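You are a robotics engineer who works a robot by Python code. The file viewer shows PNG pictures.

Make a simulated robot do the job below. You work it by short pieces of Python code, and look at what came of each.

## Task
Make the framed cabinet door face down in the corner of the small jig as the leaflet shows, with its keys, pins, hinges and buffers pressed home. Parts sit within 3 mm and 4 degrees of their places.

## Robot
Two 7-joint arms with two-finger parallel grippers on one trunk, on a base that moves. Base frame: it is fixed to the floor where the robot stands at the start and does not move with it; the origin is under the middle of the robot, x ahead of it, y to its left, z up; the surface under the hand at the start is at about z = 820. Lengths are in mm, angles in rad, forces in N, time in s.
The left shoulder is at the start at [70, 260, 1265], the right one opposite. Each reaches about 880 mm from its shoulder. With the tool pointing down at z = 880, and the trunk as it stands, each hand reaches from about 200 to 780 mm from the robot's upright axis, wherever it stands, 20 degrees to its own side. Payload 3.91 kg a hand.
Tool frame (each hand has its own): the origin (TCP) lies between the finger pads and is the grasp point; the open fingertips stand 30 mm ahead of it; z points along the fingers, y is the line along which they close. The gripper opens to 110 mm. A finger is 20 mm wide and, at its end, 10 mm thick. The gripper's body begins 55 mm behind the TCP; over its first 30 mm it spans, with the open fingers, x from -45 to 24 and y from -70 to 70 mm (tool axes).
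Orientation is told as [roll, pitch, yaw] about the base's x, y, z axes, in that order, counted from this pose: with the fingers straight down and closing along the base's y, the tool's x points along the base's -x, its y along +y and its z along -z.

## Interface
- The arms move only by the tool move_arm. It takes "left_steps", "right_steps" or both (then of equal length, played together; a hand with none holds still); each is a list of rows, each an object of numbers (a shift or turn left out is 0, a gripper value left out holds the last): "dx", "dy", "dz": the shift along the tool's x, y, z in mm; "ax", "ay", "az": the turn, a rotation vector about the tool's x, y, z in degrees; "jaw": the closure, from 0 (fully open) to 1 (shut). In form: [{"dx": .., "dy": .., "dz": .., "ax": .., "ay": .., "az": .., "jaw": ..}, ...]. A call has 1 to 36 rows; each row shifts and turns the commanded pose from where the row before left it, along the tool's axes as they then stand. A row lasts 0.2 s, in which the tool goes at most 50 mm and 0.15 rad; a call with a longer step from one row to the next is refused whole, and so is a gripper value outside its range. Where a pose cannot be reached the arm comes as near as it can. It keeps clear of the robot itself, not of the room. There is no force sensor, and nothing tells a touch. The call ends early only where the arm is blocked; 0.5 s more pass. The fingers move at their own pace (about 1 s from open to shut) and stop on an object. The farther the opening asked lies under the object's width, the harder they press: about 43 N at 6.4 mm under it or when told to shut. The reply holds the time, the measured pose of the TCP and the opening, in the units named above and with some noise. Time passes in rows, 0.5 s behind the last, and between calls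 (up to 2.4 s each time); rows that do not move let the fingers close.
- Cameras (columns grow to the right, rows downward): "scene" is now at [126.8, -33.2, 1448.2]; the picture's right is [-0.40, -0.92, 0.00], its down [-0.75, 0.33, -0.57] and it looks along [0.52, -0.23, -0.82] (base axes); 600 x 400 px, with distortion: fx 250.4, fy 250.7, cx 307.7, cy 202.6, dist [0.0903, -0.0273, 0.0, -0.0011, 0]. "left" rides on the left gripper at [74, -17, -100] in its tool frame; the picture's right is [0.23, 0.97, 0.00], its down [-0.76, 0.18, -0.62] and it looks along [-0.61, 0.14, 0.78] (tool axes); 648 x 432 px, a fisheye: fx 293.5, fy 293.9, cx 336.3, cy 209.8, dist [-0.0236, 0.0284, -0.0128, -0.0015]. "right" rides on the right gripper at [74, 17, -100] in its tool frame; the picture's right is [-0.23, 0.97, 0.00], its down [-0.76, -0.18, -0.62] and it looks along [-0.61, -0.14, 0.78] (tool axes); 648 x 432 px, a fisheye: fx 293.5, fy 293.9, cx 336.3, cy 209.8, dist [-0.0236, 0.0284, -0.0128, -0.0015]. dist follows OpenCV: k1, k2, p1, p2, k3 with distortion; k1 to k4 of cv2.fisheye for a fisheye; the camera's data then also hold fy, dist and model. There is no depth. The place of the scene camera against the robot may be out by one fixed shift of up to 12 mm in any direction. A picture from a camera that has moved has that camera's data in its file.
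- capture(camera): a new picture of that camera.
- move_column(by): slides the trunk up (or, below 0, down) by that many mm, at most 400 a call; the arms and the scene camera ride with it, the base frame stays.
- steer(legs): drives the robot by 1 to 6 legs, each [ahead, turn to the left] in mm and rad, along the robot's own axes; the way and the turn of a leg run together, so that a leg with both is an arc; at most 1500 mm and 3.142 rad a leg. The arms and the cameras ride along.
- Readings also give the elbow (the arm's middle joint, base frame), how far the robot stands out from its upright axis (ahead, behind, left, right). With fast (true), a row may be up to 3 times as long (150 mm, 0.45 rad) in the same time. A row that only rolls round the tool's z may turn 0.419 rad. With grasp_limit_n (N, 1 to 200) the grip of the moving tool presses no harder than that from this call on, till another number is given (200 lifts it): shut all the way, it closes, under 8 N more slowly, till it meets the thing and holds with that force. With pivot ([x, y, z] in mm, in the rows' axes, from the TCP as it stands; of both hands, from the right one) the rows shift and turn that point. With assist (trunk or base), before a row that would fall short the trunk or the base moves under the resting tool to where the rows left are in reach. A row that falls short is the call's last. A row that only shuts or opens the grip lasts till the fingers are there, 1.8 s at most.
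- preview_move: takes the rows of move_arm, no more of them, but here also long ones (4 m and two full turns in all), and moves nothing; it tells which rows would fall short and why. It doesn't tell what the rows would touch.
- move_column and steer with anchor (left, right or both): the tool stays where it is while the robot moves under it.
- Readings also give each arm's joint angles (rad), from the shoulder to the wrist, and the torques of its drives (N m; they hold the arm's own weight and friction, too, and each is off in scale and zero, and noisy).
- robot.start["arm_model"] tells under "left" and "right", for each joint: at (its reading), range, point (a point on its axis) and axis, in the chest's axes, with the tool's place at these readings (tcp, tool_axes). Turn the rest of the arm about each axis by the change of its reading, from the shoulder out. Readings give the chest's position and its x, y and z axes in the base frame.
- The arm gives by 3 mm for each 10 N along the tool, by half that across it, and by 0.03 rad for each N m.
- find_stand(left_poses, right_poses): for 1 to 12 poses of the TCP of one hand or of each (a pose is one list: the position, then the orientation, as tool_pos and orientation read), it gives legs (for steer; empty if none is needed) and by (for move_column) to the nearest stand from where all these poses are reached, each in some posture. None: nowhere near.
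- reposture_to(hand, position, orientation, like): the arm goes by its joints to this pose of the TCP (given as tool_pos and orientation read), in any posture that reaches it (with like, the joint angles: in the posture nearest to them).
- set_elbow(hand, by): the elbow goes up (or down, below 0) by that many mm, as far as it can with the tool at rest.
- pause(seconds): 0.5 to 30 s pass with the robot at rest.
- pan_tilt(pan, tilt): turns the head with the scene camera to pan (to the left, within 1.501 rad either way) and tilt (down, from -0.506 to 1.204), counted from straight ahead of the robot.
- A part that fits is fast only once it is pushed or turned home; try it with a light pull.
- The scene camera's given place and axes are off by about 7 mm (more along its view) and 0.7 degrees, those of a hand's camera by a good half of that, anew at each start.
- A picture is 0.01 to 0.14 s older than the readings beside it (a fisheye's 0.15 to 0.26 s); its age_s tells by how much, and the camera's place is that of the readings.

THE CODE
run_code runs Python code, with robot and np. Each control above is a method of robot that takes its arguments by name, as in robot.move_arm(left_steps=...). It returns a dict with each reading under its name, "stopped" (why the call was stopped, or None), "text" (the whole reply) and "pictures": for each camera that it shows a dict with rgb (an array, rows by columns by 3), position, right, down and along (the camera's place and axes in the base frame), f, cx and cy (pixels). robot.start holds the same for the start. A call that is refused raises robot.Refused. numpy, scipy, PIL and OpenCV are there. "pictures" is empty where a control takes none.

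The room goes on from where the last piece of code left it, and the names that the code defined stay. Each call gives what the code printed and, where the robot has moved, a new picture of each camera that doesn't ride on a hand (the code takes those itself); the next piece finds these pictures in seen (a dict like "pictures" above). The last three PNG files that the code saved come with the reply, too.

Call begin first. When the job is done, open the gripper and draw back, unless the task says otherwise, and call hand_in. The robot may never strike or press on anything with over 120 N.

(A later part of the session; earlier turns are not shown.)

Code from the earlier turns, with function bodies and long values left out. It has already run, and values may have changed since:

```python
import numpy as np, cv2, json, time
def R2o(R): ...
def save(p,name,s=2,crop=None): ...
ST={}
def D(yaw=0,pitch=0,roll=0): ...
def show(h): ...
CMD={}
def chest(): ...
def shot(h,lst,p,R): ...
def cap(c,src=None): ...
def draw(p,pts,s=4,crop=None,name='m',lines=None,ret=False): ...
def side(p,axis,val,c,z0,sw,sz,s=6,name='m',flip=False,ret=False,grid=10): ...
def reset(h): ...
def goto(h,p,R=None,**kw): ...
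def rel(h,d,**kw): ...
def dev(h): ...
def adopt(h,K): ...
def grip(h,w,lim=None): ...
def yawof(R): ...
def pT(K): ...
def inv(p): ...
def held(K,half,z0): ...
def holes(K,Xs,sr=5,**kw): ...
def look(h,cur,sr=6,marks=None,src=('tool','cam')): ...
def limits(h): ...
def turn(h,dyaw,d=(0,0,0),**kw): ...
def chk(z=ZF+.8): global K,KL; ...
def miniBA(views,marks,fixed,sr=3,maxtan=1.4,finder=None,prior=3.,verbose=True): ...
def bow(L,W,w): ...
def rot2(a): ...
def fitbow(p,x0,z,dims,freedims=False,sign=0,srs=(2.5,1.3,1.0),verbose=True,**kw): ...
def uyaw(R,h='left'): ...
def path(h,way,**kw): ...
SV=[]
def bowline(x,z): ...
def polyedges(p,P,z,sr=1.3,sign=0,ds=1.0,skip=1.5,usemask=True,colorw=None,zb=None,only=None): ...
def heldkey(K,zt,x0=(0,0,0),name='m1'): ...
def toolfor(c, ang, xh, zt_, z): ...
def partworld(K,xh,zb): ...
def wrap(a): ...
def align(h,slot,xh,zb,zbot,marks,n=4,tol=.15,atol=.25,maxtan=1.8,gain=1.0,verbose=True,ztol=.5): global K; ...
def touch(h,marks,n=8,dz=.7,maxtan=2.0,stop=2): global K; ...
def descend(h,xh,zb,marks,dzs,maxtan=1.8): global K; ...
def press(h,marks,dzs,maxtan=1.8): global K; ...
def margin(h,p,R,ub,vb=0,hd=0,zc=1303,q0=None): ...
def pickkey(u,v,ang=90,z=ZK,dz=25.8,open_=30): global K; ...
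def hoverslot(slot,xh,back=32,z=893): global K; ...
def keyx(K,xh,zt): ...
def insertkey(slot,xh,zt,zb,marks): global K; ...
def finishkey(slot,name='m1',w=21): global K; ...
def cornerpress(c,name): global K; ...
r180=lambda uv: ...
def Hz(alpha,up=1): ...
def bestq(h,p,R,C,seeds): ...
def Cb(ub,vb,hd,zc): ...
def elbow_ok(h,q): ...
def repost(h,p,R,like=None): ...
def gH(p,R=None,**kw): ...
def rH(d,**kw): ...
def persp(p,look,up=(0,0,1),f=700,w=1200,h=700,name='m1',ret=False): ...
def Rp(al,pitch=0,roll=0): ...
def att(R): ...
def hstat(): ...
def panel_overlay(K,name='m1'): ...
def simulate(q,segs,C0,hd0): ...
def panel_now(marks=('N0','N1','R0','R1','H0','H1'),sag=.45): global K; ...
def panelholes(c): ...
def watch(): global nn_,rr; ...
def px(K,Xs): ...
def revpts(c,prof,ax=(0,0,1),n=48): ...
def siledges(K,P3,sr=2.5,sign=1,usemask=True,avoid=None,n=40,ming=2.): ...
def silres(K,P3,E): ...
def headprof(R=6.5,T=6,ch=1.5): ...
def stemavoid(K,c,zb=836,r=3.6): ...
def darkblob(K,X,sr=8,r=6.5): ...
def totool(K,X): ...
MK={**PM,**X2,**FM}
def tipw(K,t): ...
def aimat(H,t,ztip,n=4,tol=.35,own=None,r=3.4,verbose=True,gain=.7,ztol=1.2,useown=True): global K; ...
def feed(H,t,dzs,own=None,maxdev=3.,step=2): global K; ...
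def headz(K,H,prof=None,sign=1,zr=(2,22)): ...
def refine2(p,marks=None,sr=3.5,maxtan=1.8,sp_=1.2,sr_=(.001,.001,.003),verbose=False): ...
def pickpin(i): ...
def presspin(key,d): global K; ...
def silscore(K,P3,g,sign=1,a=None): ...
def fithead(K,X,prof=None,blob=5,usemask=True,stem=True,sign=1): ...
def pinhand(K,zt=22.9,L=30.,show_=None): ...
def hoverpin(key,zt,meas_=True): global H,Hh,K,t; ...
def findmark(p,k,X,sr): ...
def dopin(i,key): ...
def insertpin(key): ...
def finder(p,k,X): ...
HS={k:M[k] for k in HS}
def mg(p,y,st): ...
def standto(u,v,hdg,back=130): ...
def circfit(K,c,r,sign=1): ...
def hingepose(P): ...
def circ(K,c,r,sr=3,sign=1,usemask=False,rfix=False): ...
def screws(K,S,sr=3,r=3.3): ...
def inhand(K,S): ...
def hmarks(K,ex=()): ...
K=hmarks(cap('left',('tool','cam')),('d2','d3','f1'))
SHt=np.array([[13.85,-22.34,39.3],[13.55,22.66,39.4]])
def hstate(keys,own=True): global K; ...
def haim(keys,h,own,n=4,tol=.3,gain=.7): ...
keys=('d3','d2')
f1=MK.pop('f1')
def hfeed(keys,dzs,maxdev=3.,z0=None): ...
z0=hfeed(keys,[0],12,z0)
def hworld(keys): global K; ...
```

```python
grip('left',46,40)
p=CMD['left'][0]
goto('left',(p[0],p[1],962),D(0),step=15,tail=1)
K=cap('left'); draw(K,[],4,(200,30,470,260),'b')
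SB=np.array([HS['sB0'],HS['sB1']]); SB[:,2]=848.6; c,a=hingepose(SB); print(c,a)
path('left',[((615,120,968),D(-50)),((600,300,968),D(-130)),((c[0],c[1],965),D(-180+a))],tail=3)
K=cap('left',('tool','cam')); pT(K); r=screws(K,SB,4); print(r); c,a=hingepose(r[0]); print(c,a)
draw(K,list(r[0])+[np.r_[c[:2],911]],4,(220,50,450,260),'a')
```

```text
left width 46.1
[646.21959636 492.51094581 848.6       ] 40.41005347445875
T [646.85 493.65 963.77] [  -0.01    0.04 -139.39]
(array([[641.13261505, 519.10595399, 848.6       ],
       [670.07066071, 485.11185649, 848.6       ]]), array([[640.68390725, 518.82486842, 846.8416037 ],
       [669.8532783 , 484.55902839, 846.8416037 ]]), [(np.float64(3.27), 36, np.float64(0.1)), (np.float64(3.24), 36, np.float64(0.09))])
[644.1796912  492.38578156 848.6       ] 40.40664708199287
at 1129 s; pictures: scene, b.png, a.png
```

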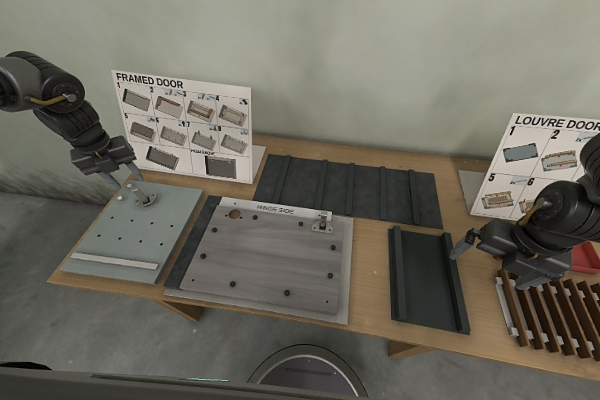

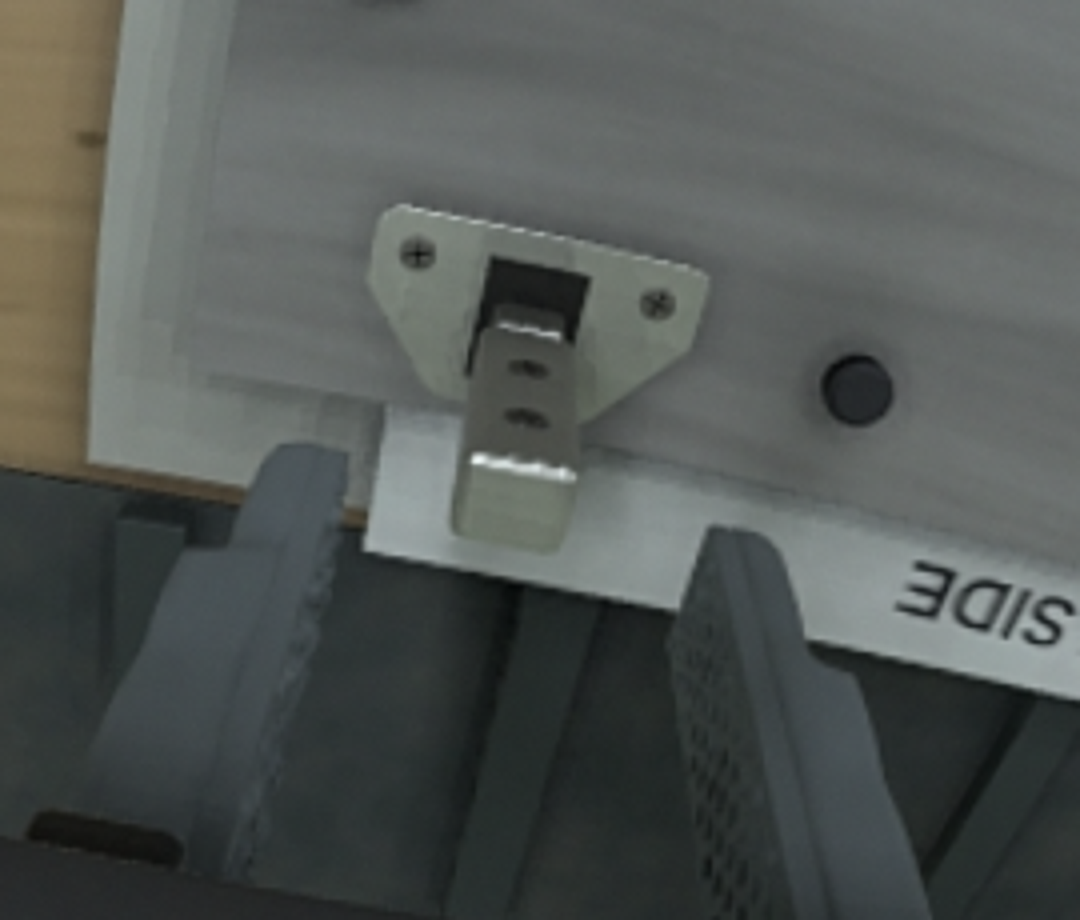

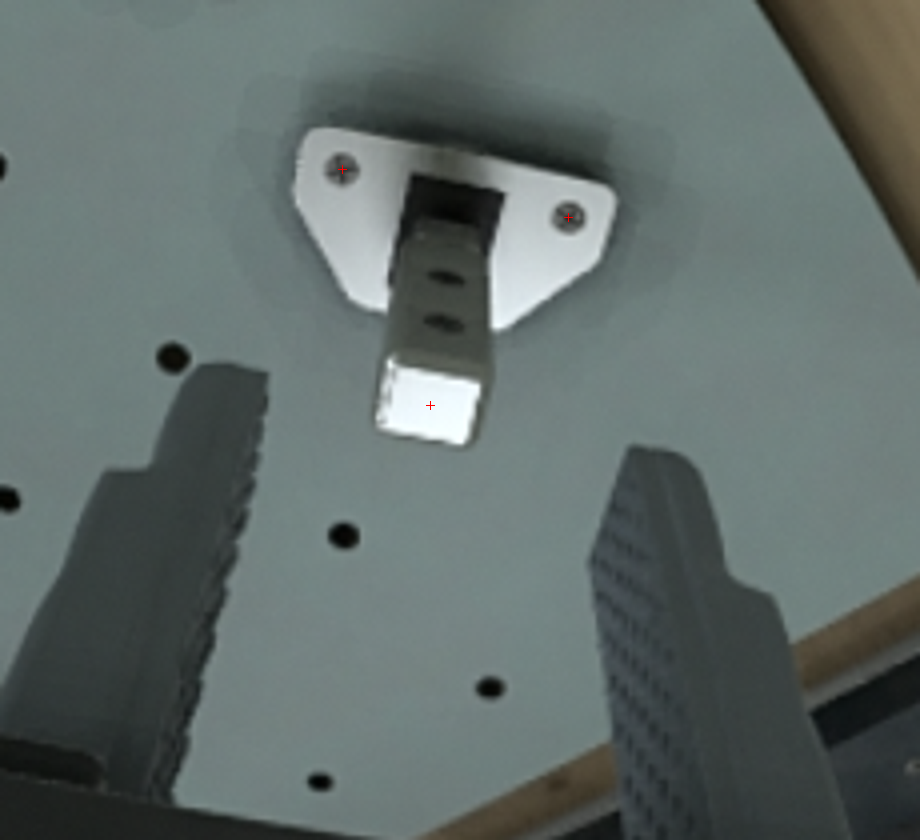

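```python
e=c[:2]-K['T'][0][:2]
turn('left',-.2,[e[0],e[1],-42],step=15,tail=2)
K=cap('left',('tool','cam')); pT(K); r=screws(K,r[0]); c,a=hingepose(r[0]); print(r,c,a)
yaw=np.degrees(R2o(K['T'][1]))[2]; e=np.r_[c[:2],887.3]-K['T'][0]
turn('left',wrap(a-180-yaw),e,step=10,tail=2)
K=cap('left',('tool','cam')); pT(K); r=screws(K,r[0]); SH=np.array([totool(K,X) for X in r[1]]); print(SH.round(2))
assert abs(SH[:,1].mean())<1.5 and abs(SH[:,0].mean()-15)<2.5
grip('left',0,40)
K=cap('left',('tool','cam')); pT(K); r=screws(K,r[1]); print(r); SH=np.array([totool(K,X) for X in r[1]]); print(SH.round(2))
draw(K,list(r[0]),4,(220,50,450,260),'a')
```

```text
T [644.26 492.21 923.06] [  -0.09   -0.04 -139.9 ]
(array([[642.28392382, 520.1844745 , 848.6       ],
       [671.51904398, 486.1236956 , 848.6       ]]), array([[642.15001227, 520.10334967, 848.14831902],
       [671.45883067, 485.95670761, 848.14831902]]), [(np.float64(3.34), 36, np.float64(0.13)), (np.float64(3.34), 36, np.float64(0.09))]) [645.51926988 493.38447891 848.6       ] 40.64022242035287
T [644.89 493.32 886.08] [  -0.04   -0.08 -139.42]
[[ 15.19 -22.17  37.8 ]
 [ 15.13  22.83  37.77]]
left width 16.5
T [645.51 493.13 887.34] [  -0.02   -0.05 -139.42]
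(array([[641.83778244, 519.72736861, 848.27156816],
       [671.19216843, 485.4098964 , 848.27156816]]), array([[642.02921863, 519.84764018, 848.77889246],
       [671.28001005, 485.65127778, 848.77889246]]), [(np.float64(3.35), 35, np.float64(0.11)), (np.float64(3.3), 36, np.float64(0.11))])
[[ 14.77 -22.55  38.55]
 [ 14.74  22.45  38.54]]
at 1132 s; pictures: scene, a.png
```

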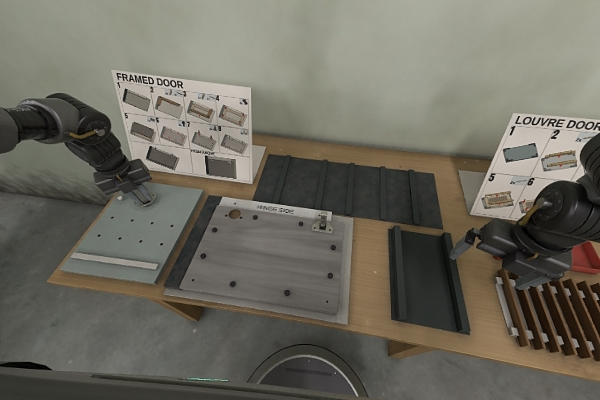

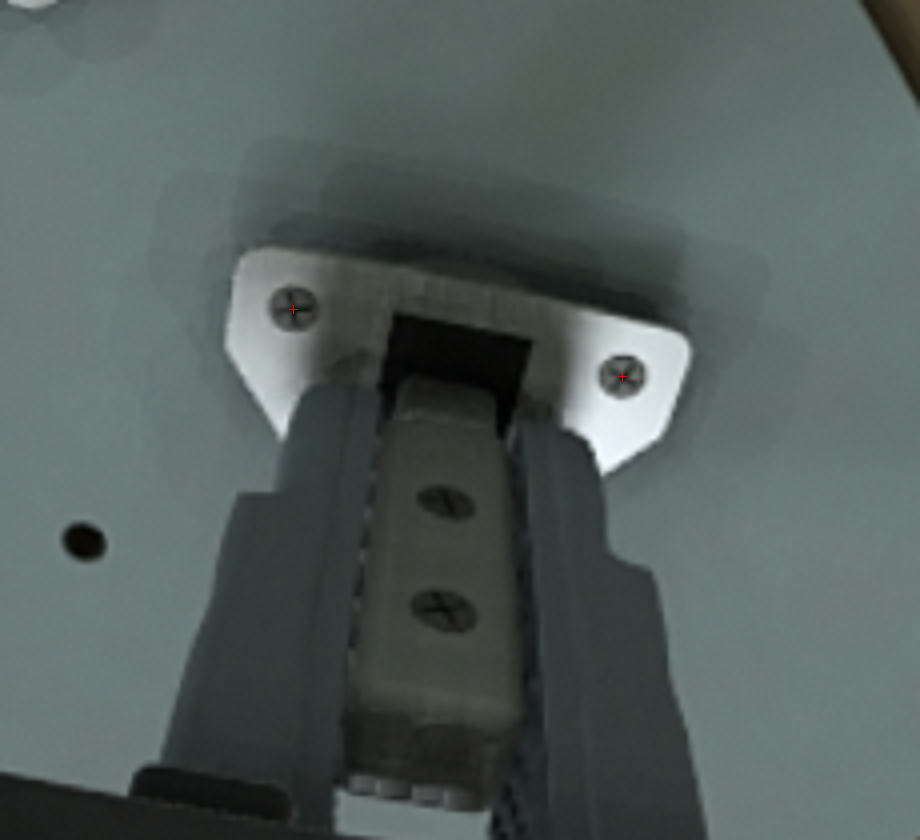

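```python
p=CMD['left'][0]
path('left',[((p[0],p[1],900),None,6),((p[0],p[1],952),None,20),((620,330,955),D(-80)),((646.5,213.5,942),D(0))],tail=2); print(limits('left'))
K=cap('left'); r=inhand(K,SH); print(r[0].round(2),r[1].round(2),r[2])
SHt=(SH+r[1])/2; keys=('d1','d0'); 
for k in ('d2','d3'): MK.pop(k,None)
MK['f1']=f1; f0=MK.pop('f0')
haim(keys,42,True,n=3)
draw(K,[tipw(K,X) for X in SHt]+[MK['d0'],MK['d1']],4,(200,30,470,260),'a')
haim(keys,17,False)
draw(K,[tipw(K,X) for X in SHt]+[MK['d0'],MK['d1']],4,(200,30,470,260),'b')
```

```text
[1.47606 0.97943 0.71563 0.92327 0.21508 1.93513 0.48497]
[[ 14.73 -22.5   38.47]
 [ 14.43  22.5   38.45]] [[ 14.69 -22.5   38.55]
 [ 14.39  22.52  38.54]] [(np.float64(3.33), 35, np.float64(0.3)), (np.float64(3.14), 35, np.float64(0.19))]
 marks 6 err [-1.92  0.12 -6.57] 0.11 tilt [0.   0.26]
 marks 7 err [ 0.96 -0.93  0.81] 0.24 tilt [-0.04  0.27]
 marks 7 err [ 0.35 -0.19 -0.35] 0.25 tilt [0.01 0.29]
 marks 6 err [ 0.07 -0.08 -0.1 ] -0.3 tilt [0.04 0.27]
 marks 4 err [  0.07  -0.05 -25.08] -0.3 tilt [0.04 0.27]
 marks 5 err [-0.46 -1.11 -1.14] 0.12 tilt [ 0.11 -0.18]
 marks 5 err [ 0.3  -0.07 -1.82] 0.23 tilt [ 0.05 -0.19]
 marks 5 err [ 0.27 -0.82 -0.25] -0.24 tilt [-0.   -0.17]
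 marks 5 err [-0.15  0.95 -0.38] -0.26 tilt [ 0.01 -0.18]
at 1143 s; pictures: scene, a.png, b.png
```

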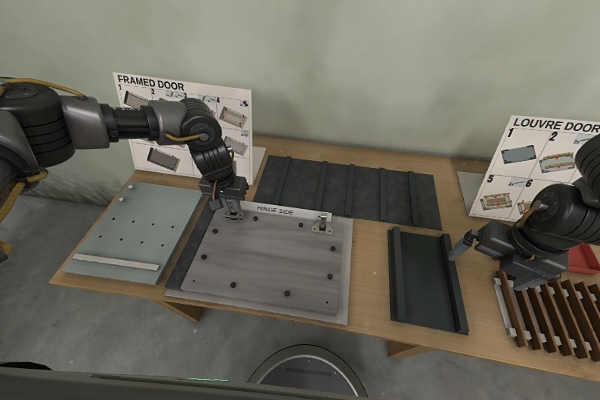

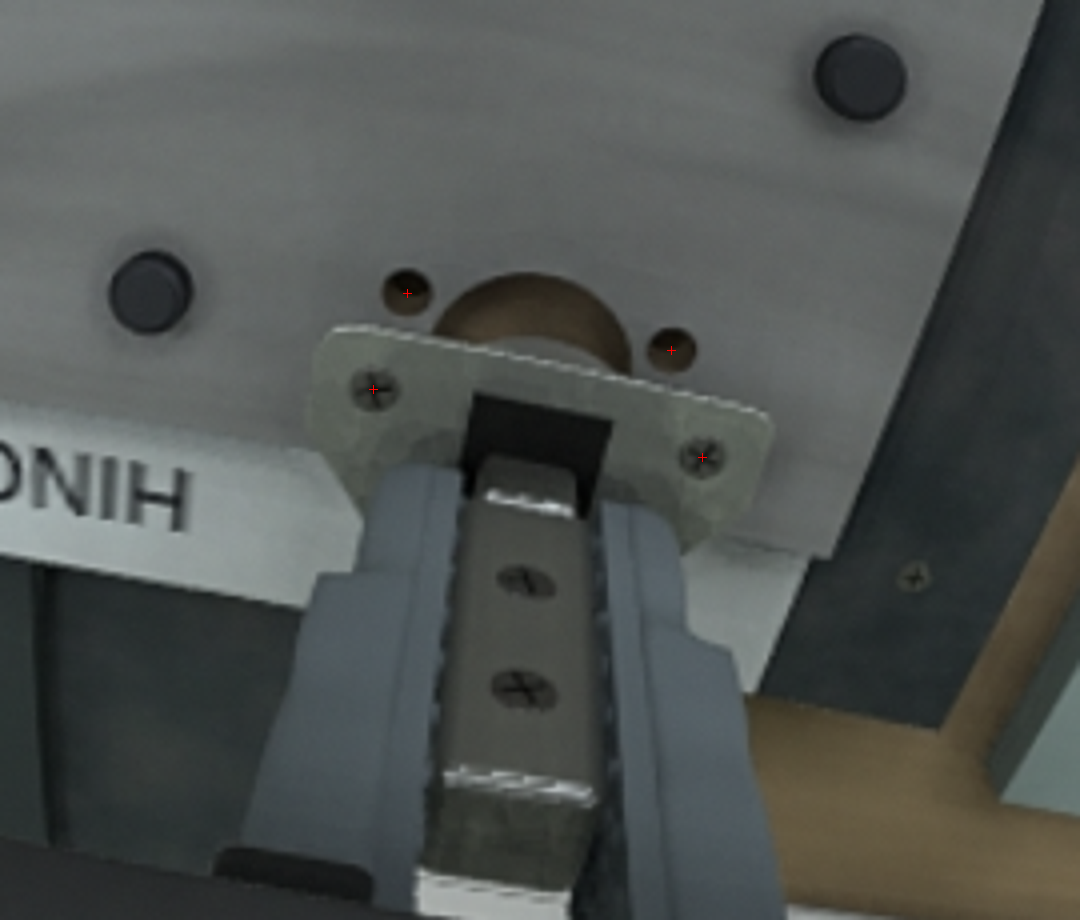

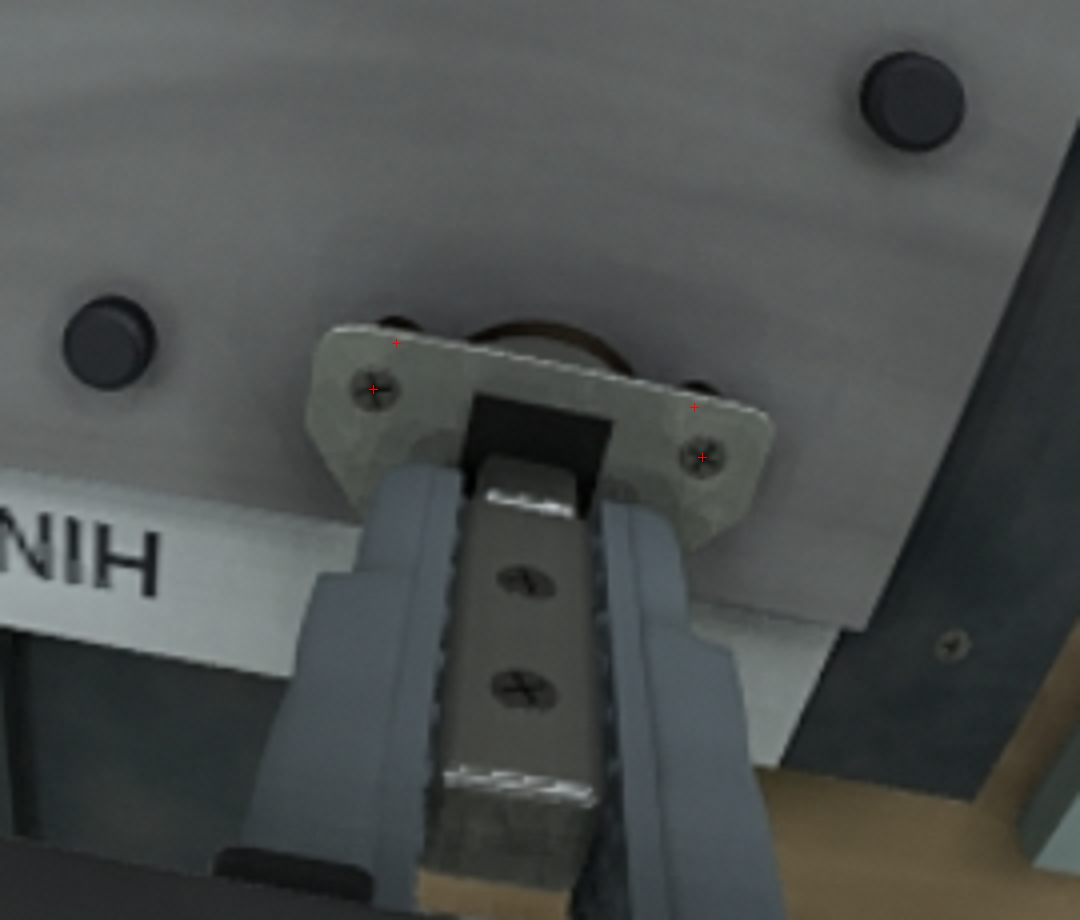

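```python
rel('left',[0,.5,-2],free=False,quiet=True,tail=2)
z0=hfeed(keys,[0,2,1.5,1.5,2,2,2],2.7)
draw(K,[tipw(K,X) for X in SHt]+[MK['d0'],MK['d1']],4,(200,30,470,260),'b')
```

```text
down 0 h 14.87 off [0.29 0.13] -0.27 lag 0.0 5 inhand [14.61  0.06] [22.65, 1.17, 8.2, 1.31, -0.03, 0.12] 16.5
 down 2 h 13.32 off [-0.1   0.08] -0.28 lag 0.44 5 inhand [14.59  0.06] [22.19, 0.51, 7.38, 1.53, 0.09, 0.01] 16.5
 down 1.5 h 11.63 off [ 0.49 -0.17] -0.29 lag 0.26 5 inhand [14.62  0.06] [22.54, 1.47, 7.83, 1.06, -0.01, 0.11] 16.5
 down 1.5 h 10.54 off [ 0.59 -0.27] -0.27 lag 0.66 5 inhand [14.63  0.06] [22.4, 1.33, 8.35, 0.79, 0.1, 0.05] 16.5
 down 2 h 8.17 off [ 0.19 -0.37] -0.22 lag 0.3 4 inhand [14.63  0.08] [22.52, 1.45, 7.62, 1.31, 0.16, 0.3] 16.5
 down 2 h 6.27 off [ 0.22 -0.39] -0.26 lag 0.4 5 inhand [14.58  0.09] [22.41, 0.91, 7.71, 0.9, 0.11, 0.08] 16.5
 down 2 h 4.42 off [ 0.4  -0.33] -0.23 lag 0.55 5 inhand [14.64  0.1 ] [22.91, 1.37, 7.92, 1.32, 0.18, 0.05] 16.5
at 1148 s; pictures: scene, b.png
```

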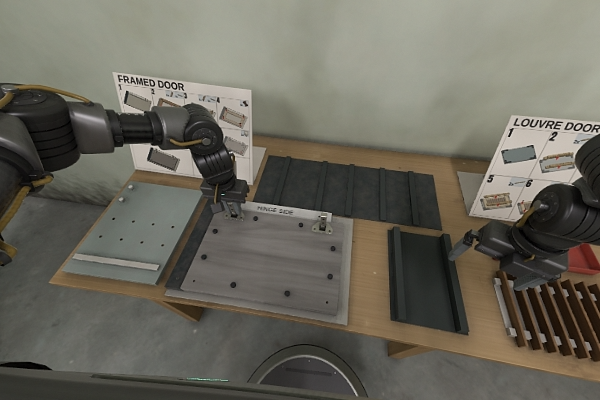

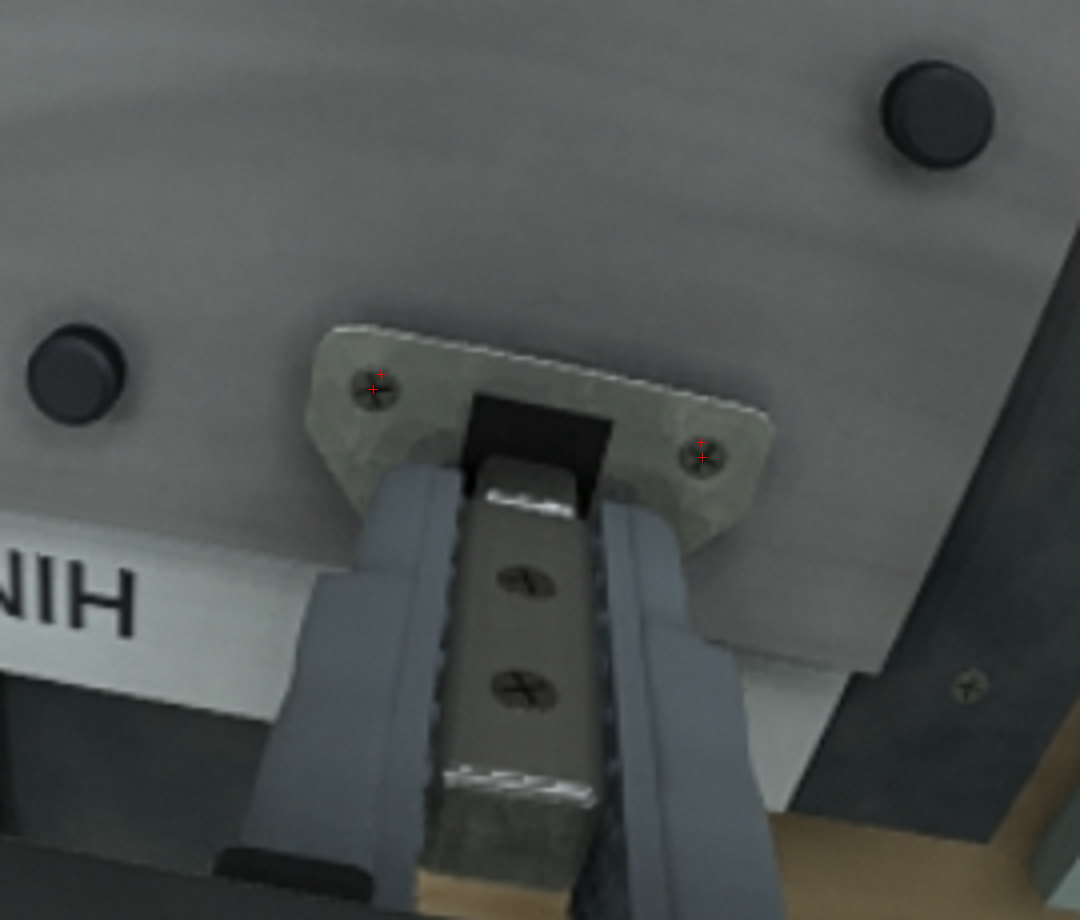

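```python
z0=hfeed(keys,[2,2,2.5,2.5,2.5,2.4],10.5,z0)
lag=K['T'][0][2]-CMD['left'][0][2]-z0
rel('left',[0,0,lag-.6],free=False,quiet=True,tail=2,step=3); z0=hfeed(keys,[0],12,z0)
grip('left',24); grip('left',0,2.5)
hworld(keys)
for i in range(3):
    rel('left',[0,0,1.8],free=False,quiet=True,tail=2); hworld(keys)
```

```text
down 2 h 3.11 off [ 0.41 -0.38] -0.26 lag 1.23 5 inhand [14.62  0.08] [23.41, 0.5, 7.86, 1.15, 0.07, 0.09] 16.5
 down 2 h 1.38 off [ 0.29 -0.11] -0.26 lag 1.47 5 inhand [14.63  0.07] [22.5, 0.89, 7.27, 1.71, 0.3, 0.13] 16.5
 down 2.5 h 1.36 off [ 0.3  -0.11] -0.25 lag 3.95 5 inhand [14.66  0.08] [19.56, 0.9, 6.62, 0.88, 0.42, -0.06] 16.5
 down 2.5 h 1.42 off [ 0.28 -0.14] -0.26 lag 6.51 5 inhand [14.67  0.12] [17.69, -0.42, 5.86, 1.23, 1.12, 0.34] 16.5
 down 2.5 h 1.3 off [ 0.31 -0.12] -0.25 lag 8.89 5 inhand [14.65  0.13] [15.83, -0.92, 5.12, 0.9, 0.79, 0.0] 16.5
 down 2.4 h 1.3 off [ 0.32 -0.13] -0.25 lag 11.29 5 inhand [14.67  0.1 ] [13.05, -0.42, 3.71, 1.53, 1.02, 0.05] 16.5
 down 0 h 1.38 off [ 0.28 -0.13] -0.24 lag 0.68 5 inhand [14.67  0.09] [22.27, 0.48, 7.87, 0.8, 0.25, 0.17] 16.5
left width 24.2
left width 16.9
T [647.58 213.37 895.54] screws-holes [[0.42, -0.04], [0.26, -0.03]] z [1.15 1.15] w 16.9 [0.56 2.6  0.81]
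T [647.59 213.38 895.57] screws-holes [[0.42, -0.06], [0.32, -0.07]] z [1.06 1.06] w 16.9 [ 0.56  2.62 -0.97]
T [647.32 213.45 897.18] screws-holes [[0.39, -0.08], [0.16, -0.04]] z [1.21 1.21] w 17.2 [ 0.54  2.05 -0.15]
T [647.35 213.47 898.65] screws-holes [[0.29, -0.27], [-0.02, 0.01]] z [2.02 2.01] w 17.2 [ 0.75  1.03 -1.07]
at 1159 s; pictures: scene
```

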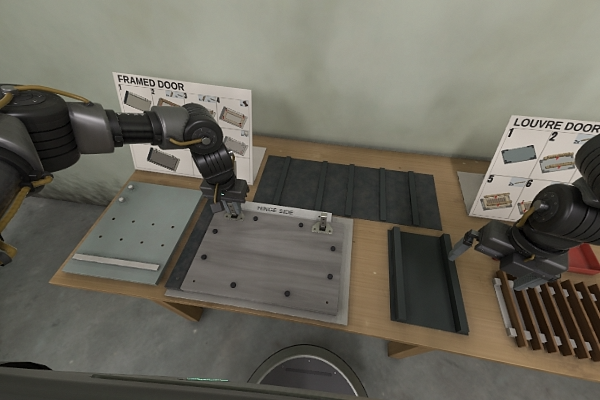

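```python
grip('left',46,20)
p=CMD['left'][0]
goto('left',(p[0],p[1],965),D(0),step=15,tail=1)
K=cap('left'); draw(K,[],4,(200,30,470,260),'b')
path('left',[((620,220,990),D(-40)),((560,220,1000),D(-170))])
for k in ('d0','d1'): MK.pop(k,None)
MK['f0']=f0
for st in [(107,0,-11,1331),(100,20,-11,1331),(90,20,-15,1331),(100,40,-15,1331),(80,0,-11,1331)]:
    print(st,'pick',[mg(p,-180,st) for p in [(645,578,875),(695,578,875),(695,578,960)]],'place',[mg(p,-180,st) for p in [(434,251,885),(434,251,940),(434,-93,885),(434,-93,940)]])
```

```text
left width 46.2
(107, 0, -11, 1331) pick [0.45, 0.45, 0.3] place [0.15, -1, 0.15, 0.15]
(100, 20, -11, 1331) pick [0.45, 0.45, 0.3] place [0.15, -1, 0.15, 0.15]
(90, 20, -15, 1331) pick [0.45, 0.45, 0.3] place [0.15, -1, 0.15, 0.15]
(100, 40, -15, 1331) pick [0.45, 0.45, 0.3] place [0.05, -1, 0.15, 0.15]
(80, 0, -11, 1331) pick [0.45, 0.3, 0.3] place [0.15, 0.05, 0.15, 0.15]
at 1166 s; pictures: scene, b.png
```

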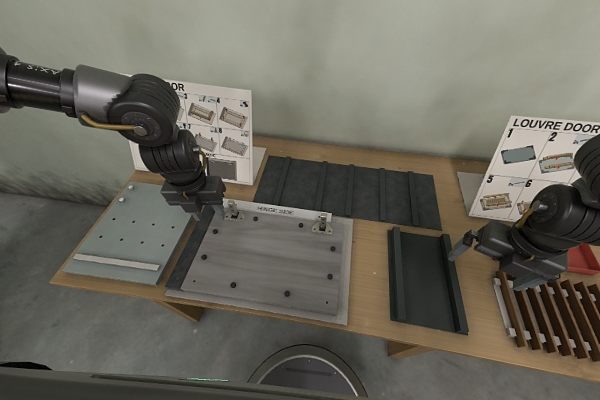

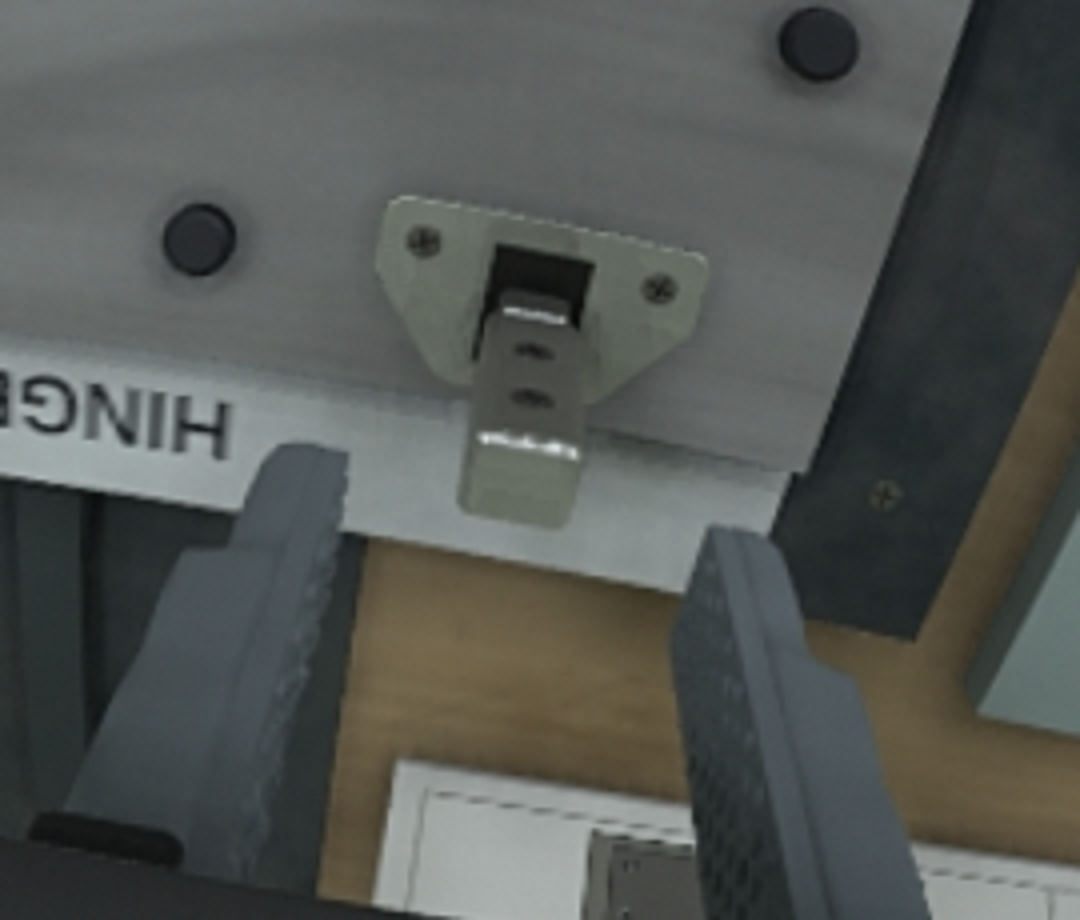

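```python
for st in [(70,-30,-11,1335),(70,-30,0,1335),(60,-40,-5,1335),(80,-60,0,1335),(60,0,-5,1335),(90,-85,4,1335),(70,-60,0,1335),(60,-20,-8,1350)]:
    print(st,'pick',[mg(p,-180,st) for p in [(645,578,875),(695,578,875),(695,578,940)]],'place',[mg(p,-180,st) for p in [(434,251,885),(434,251,925),(434,-93,885),(434,-93,925)]])
```

```text
(70, -30, -11, 1335) pick [0.45, -1, 0.15] place [0.15, 0.15, 0.3, 0.3]
(70, -30, 0, 1335) pick [0.05, -1, -1] place [0.3, 0.3, 0.15, 0.15]
(60, -40, -5, 1335) pick [0.15, -1, -1] place [0.3, 0.15, 0.15, 0.15]
(80, -60, 0, 1335) pick [-1, -1, -1] place [0.3, 0.15, 0.15, 0.15]
(60, 0, -5, 1335) pick [0.45, -1, 0.05] place [0.3, 0.15, 0.15, 0.15]
(90, -85, 4, 1335) pick [-1, -1, -1] place [0.3, 0.3, 0.15, 0.15]
(70, -60, 0, 1335) pick [-1, -1, -1] place [0.3, 0.3, 0.15, 0.15]
(60, -20, -8, 1350) pick [0.3, -1, -1] place [0.3, 0.15, 0.15, 0.15]
at 1166 s; pictures: none, as the robot has not moved
```

```python
standto(85,0,-11,back=200)
show('left'); print(chest()[0])
reset('left')
goto('left',(600,400,985),D(-180),jaw=110)
BV=[]
for p in [(650,470,940),(670,560,935),(630,590,920),(690,520,930)]:
    shot('left',BV,p,D(-180)); print(limits('left').min().round(2))
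ims=[]
for K_ in BV:
    for X in [(645,578,845),(695,578,845)]:
        ims.append(persp(K_,X,f=np.linalg.norm(K_['position']-np.array(X))*9,w=320,h=320,name=None,ret=True))
save(np.vstack([np.hstack(ims[0::2]),np.hstack(ims[1::2])]),'a',1); save(BV[1],'b',2)
ims=[persp(K_,(670,578,845),f=np.linalg.norm(K_['position']-np.array((670,578,845)))*8,w=800,h=300,name=None,ret=True) for K_ in SV]; save(np.vstack(ims),'c',1)
```

```text
33.41386914486464 183.21464702861292
chest [  86.8    1.  1330.3] [ -0.04   0.02 -11.7 ] 
left [ 582.7  184.  1001.8] [  0.23  -0.06 174.69] w 46.2 q [1.737, 0.693, -2.087, 2.059, -1.147, -0.073, -0.141] t 1172.8
[  86.82748387    0.96335058 1330.3       ]
0.41
0.37
0.48
0.41
at 1181 s; pictures: scene, a.png, b.png, c.png
```

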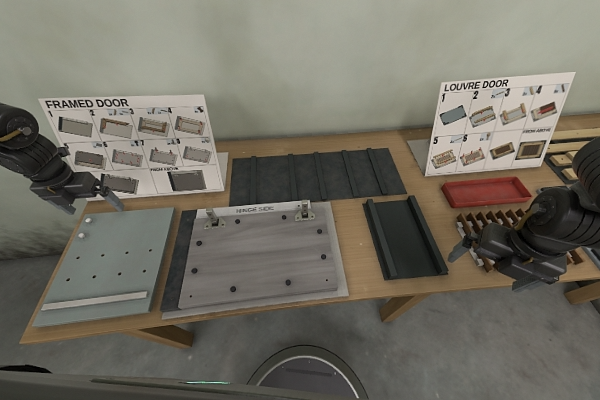

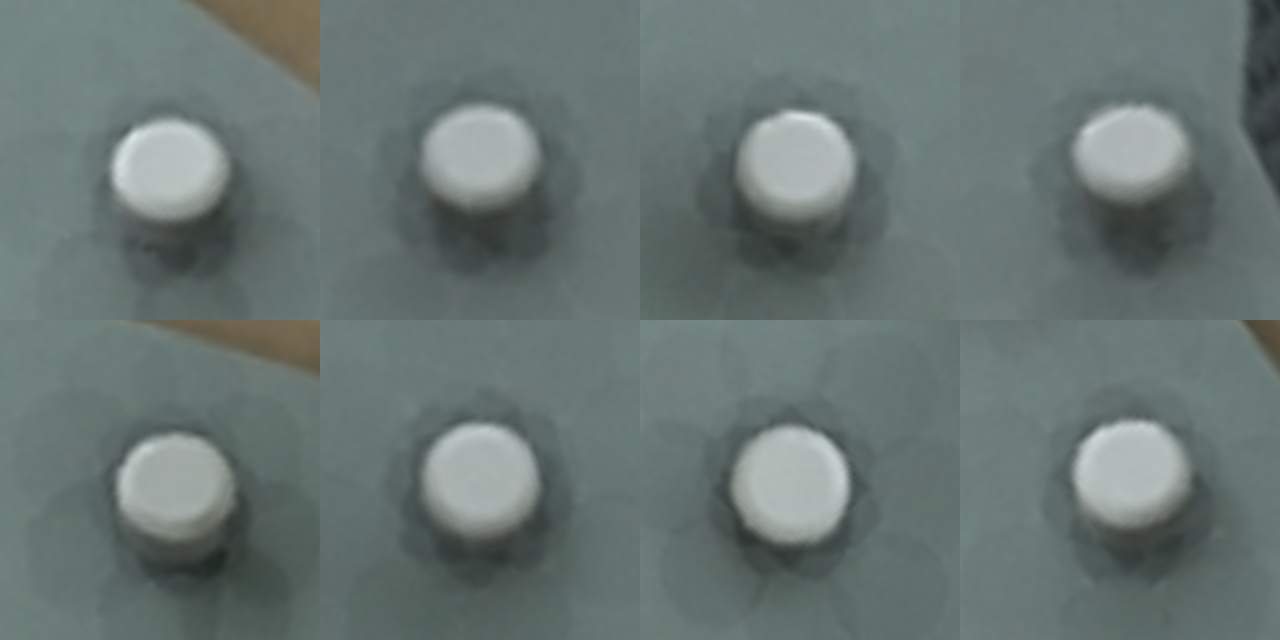

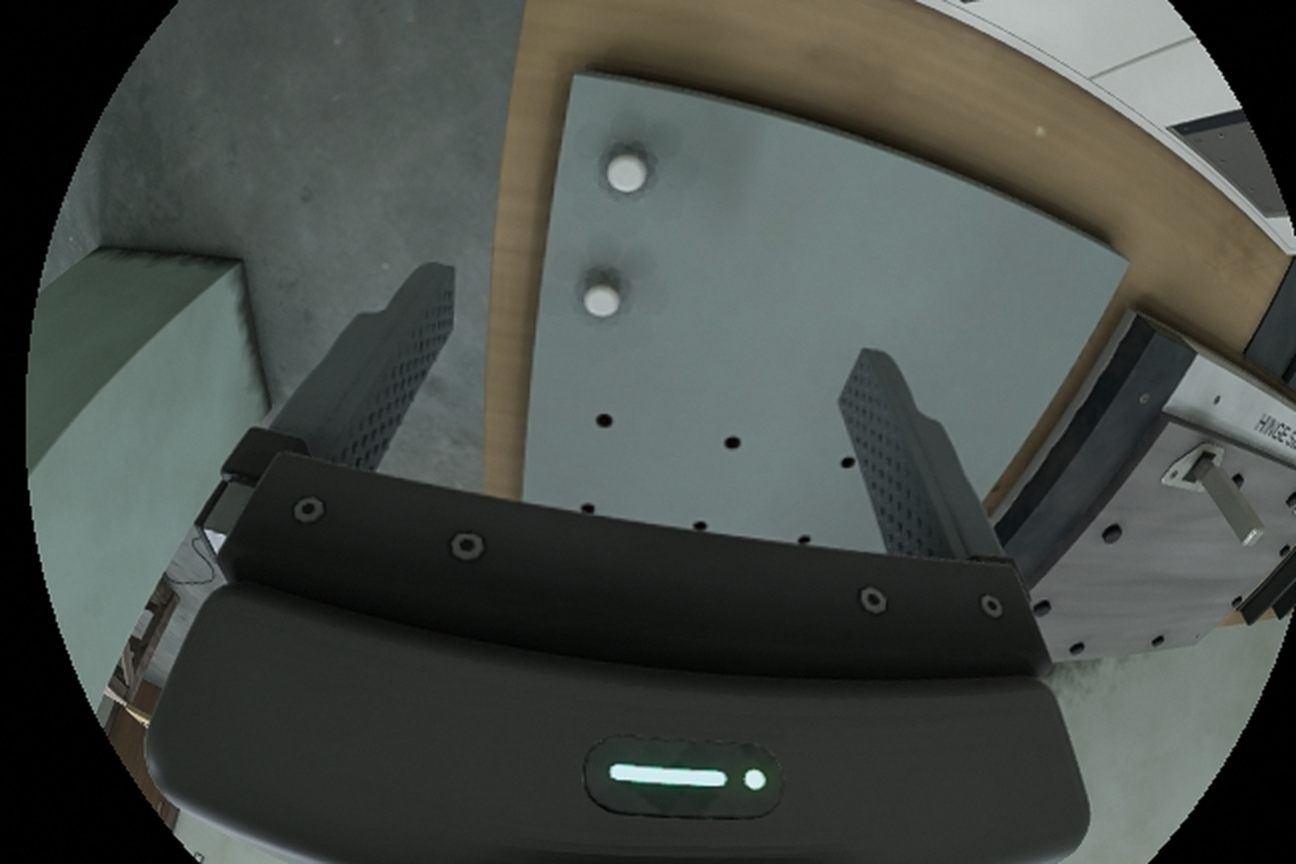

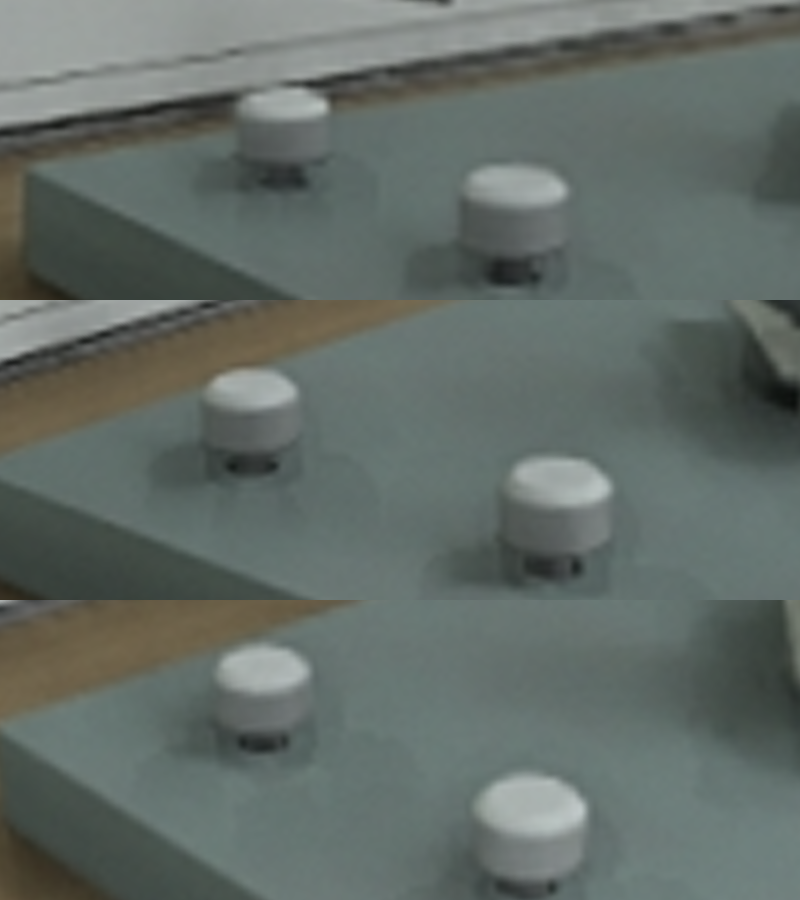

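```python
BPF=[(0,5.0),(-1.6,6.5)]
BUF=[]
for X in [(645,578,848),(695,578,848)]:
    ob=[]
    for K_ in BV:
        f=fithead(K_,X,prof=BPF,blob=5,stem=False,sign=-1,usemask=False); print(f); ob.append((K_['position'],f[0]-K_['position']))
    A=sum(np.eye(3)-np.outer(d,d)/(d@d) for o,d in ob); b=sum((np.eye(3)-np.outer(d,d)/(d@d))@o for o,d in ob); BUF.append(np.linalg.solve(A,b))
print(BUF)
X=BUF[0]
path('left',[((X[0],X[1],925),D(-180)),((X[0],X[1],893),D(-180),15)],jaw=32,tail=4); grip('left',32,20)
K=cap('left',('tool','cam')); f=fithead(K,X,prof=BPF,stem=False,sign=-1,usemask=False); print(f,totool(K,f[0]))
draw(K,[f[0]],5,(270,100,390,220),'a',lines=[revpts(f[0],BPF[1:])])
```

```text
(array([647.1905011 , 577.16830993, 848.        ]), 40, np.float64(0.16291528446485998))
(array([645.26628017, 578.01285744, 848.        ]), 40, np.float64(0.23830690276326844))
(array([646.19183342, 577.90564268, 848.        ]), 40, np.float64(0.17108953812373978))
(array([645.51540147, 579.30019782, 848.        ]), 38, np.float64(0.2693831891396347))
(array([697.10851751, 577.1970942 , 848.        ]), 40, np.float64(0.10208714281760685))
(array([695.27076952, 577.99465635, 848.        ]), 40, np.float64(0.16186861973650613))
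(array([696.25851334, 578.07534413, 848.        ]), 40, np.float64(0.1303301579728426))
(array([695.44559167, 579.21932897, 848.        ]), 40, np.float64(0.19257027935322163))
[array([646.33014854, 578.0737323 , 848.52336935]), array([696.14596123, 578.09377059, 848.43955299])]
left width 46.0
(array([647.13544952, 578.83319291, 848.52336935]), 40, np.float64(0.22285109925620264)) [-1.02322048 -1.05410572 43.85319176]
at 1185 s; pictures: scene, a.png
```

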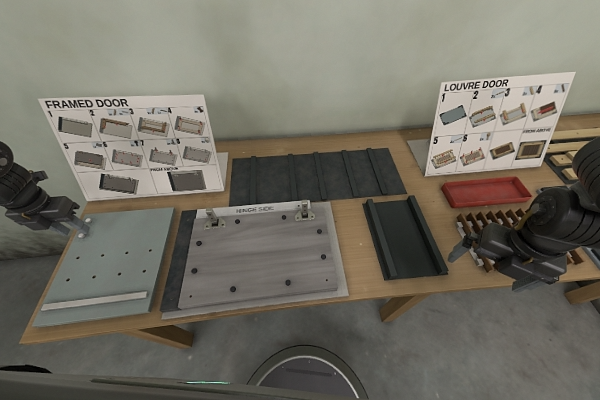

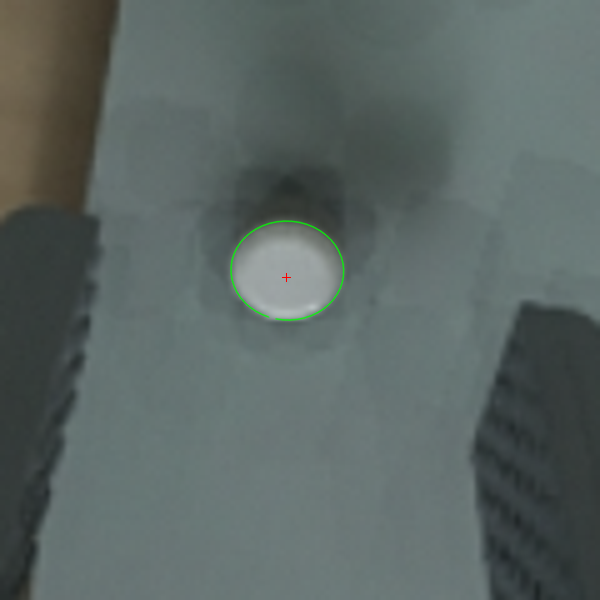

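```python
grip('left',32,20)
def pickbuf(X,f,K):
    e=totool(K,f[0]); rel('left',K['T'][1]@np.array([e[0],e[1]-.2,e[2]-22.2]),step=8,tail=2,free=False,quiet=True)
    for it in range(3):
        K0=cap('left',('tool','cam')); f=fithead(K0,f[0],prof=BPF,usemask=False,blob=3,stem=False,sign=-1); e=totool(K0,f[0]); print('low',e.round(2),f[1:])
        if abs(e[0])<1 and abs(e[1]-.2)<.5 and abs(e[2]-22.5)<.8 or it==2: break
        rel('left',.7*K0['T'][1]@np.array([e[0],e[1]-.2,e[2]-22.5]),step=8,tail=2,free=False,quiet=True)
    grip('left',0,20); assert 11<ST['left_grip_width']<14.5
    K1=cap('left',('tool','cam')); zt=K1['T'][0][2]-X[2]
    p=CMD['left'][0]; path('left',[((p[0],p[1],883),D(-180),5),((p[0],p[1],925),D(-180),20)],tail=1)
    return zt,K0,K1
zt,K0,K1=pickbuf(X,f,K); print(zt)
path('left',[((540,400,935),D(-180)),((520,130,935),D(-180))],tail=2)
K4=cap('left')
save(np.hstack([draw(k,[],6,(295,115,365,195),None,ret=True) for k in (K0,K1,K4)]),'a',1)
```

```text
left width 34.2
low [ 0.76  0.6  23.41] (34, np.float64(0.33549562411850425))
low [ 0.1   0.82 23.26] (31, np.float64(0.2339057299527358))
low [ 0.61  0.85 20.89] (34, np.float64(0.3680123744404052))
left width 11.9
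21.36335766646107
at 1195 s; pictures: scene, a.png
```

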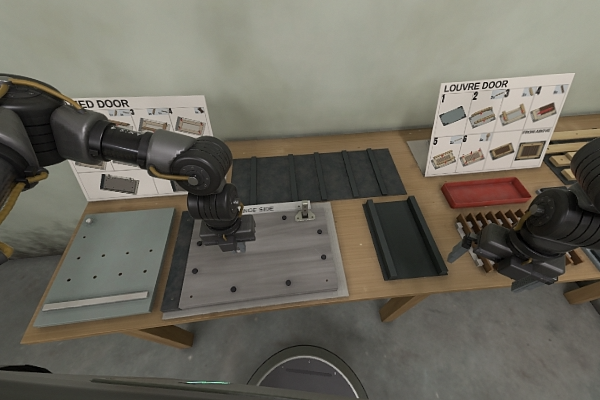

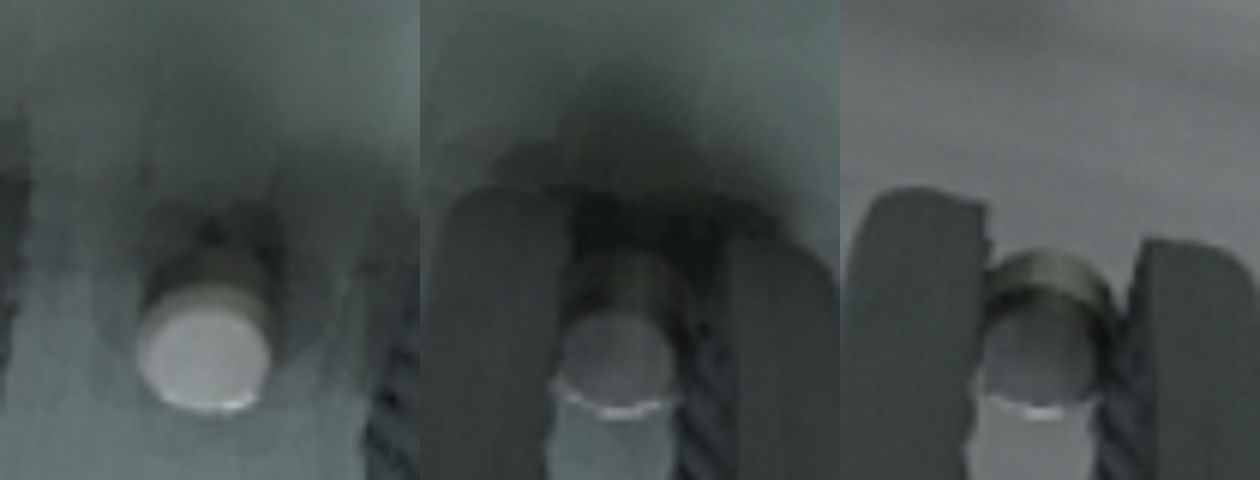

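```python
goto('left',(490,115,935),D(-180),tail=1)
reset('right'); show('right')
way=[((480,-280,1000),D(-240)),((490,-120,965),D(-270,-20)),((490,-5,928),D(-270,-35))]
path('right',way,dry=True)
path('right',way,tail=2)
Kr=refine2(cap('right'),maxtan=3,verbose=True); Kl=refine2(cap('left'),verbose=True); pT(Kl); pT(Kr)
tp,tR=Kl['T']; side(Kr,'v',tp[1],tp[0],tp[2]-30,50,50,16,'b')
```

```text
OFF [ 2.4 -2.1  1.5] 0.4
right [ 378.3 -405.2 1020.8] [  0.    -0.06 144.56] w 109.9 q [1.712, 0.955, -2.005, 2.347, -1.283, -0.162, 0.197] t 1196.1
14 every row is in reach
refine ['Pn0', 'Ph1'] [ 1.61  1.08 -0.61] [-0.5 -0.9  3.6] res 0.48
refine ['b0', 'b1', 'Pr1', 'Pr0', 'Pn1', 'Pl1'] [ 1.31  0.95 -0.01] [-0.7 -0.1 -0.5] res 0.62
T [492.44 113.89 935.72] [   0.19    0.11 -179.88]
T [490.13  -3.98 927.16] [  0.13 -34.99  90.14]
at 1200 s; pictures: scene, b.png
```

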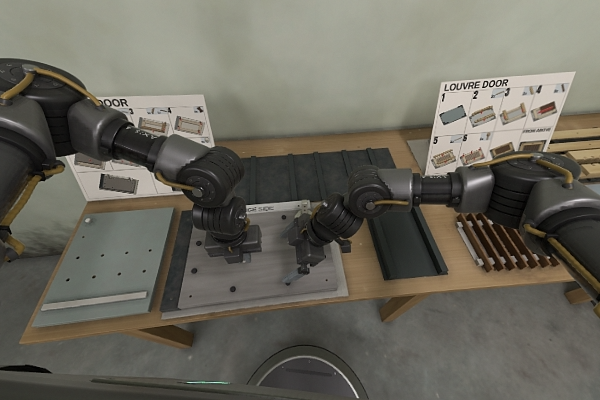

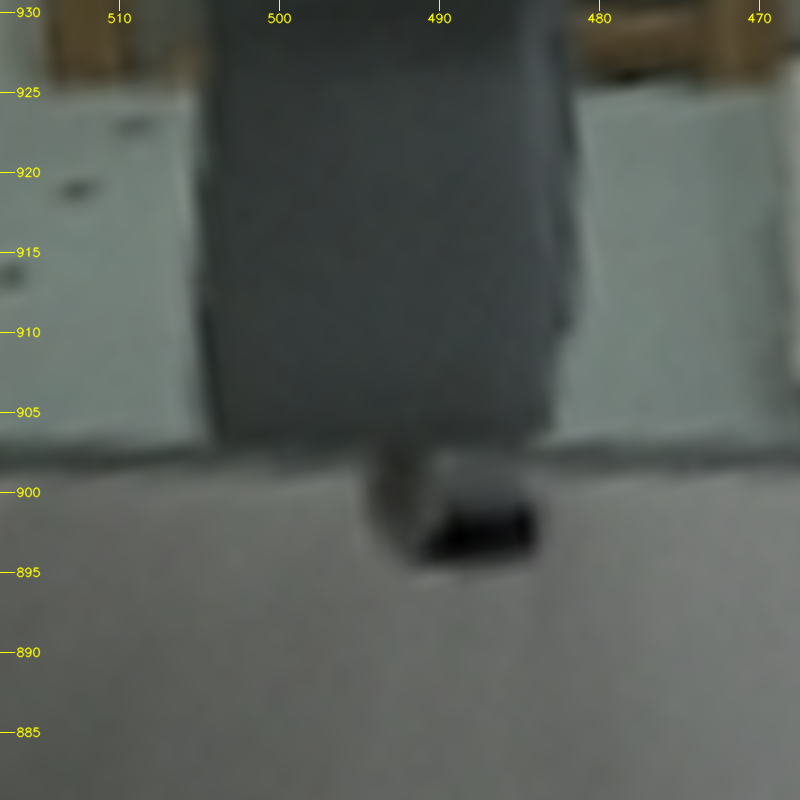

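```python
goto('left',(515,115,915),D(-180),tail=1)
goto('right',(530,-5,915),D(-270,-38),tail=2)
Kr=refine2(cap('right'),maxtan=3,verbose=True); Kl=refine2(cap('left'),verbose=True); pT(Kl); pT(Kr); print(Kr['position'])
tp,tR=Kl['T']; side(Kr,'v',tp[1],tp[0],tp[2]-30,50,50,16,'b')
draw(Kl,[],8,(295,125,365,195),'a')
```

```text
refine ['Ph1', 'Pn1'] [ 1.48  2.34 -0.48] [ 0.1 -0.6  2.9] res 0.16
refine ['b0', 'b1', 'Pl0', 'Pr1', 'Ph1', 'Pn1', 'Pl1'] [ 1.33  0.69 -0.11] [ 0.4 -0.9 -1. ] res 0.78
T [516.41 114.54 915.83] [   0.07    0.04 -179.89]
T [532.04  -1.63 914.27] [ -0.18 -38.    90.37]
[ 512.73122178 -124.82705853  948.64666002]
at 1201 s; pictures: scene, b.png, a.png
```

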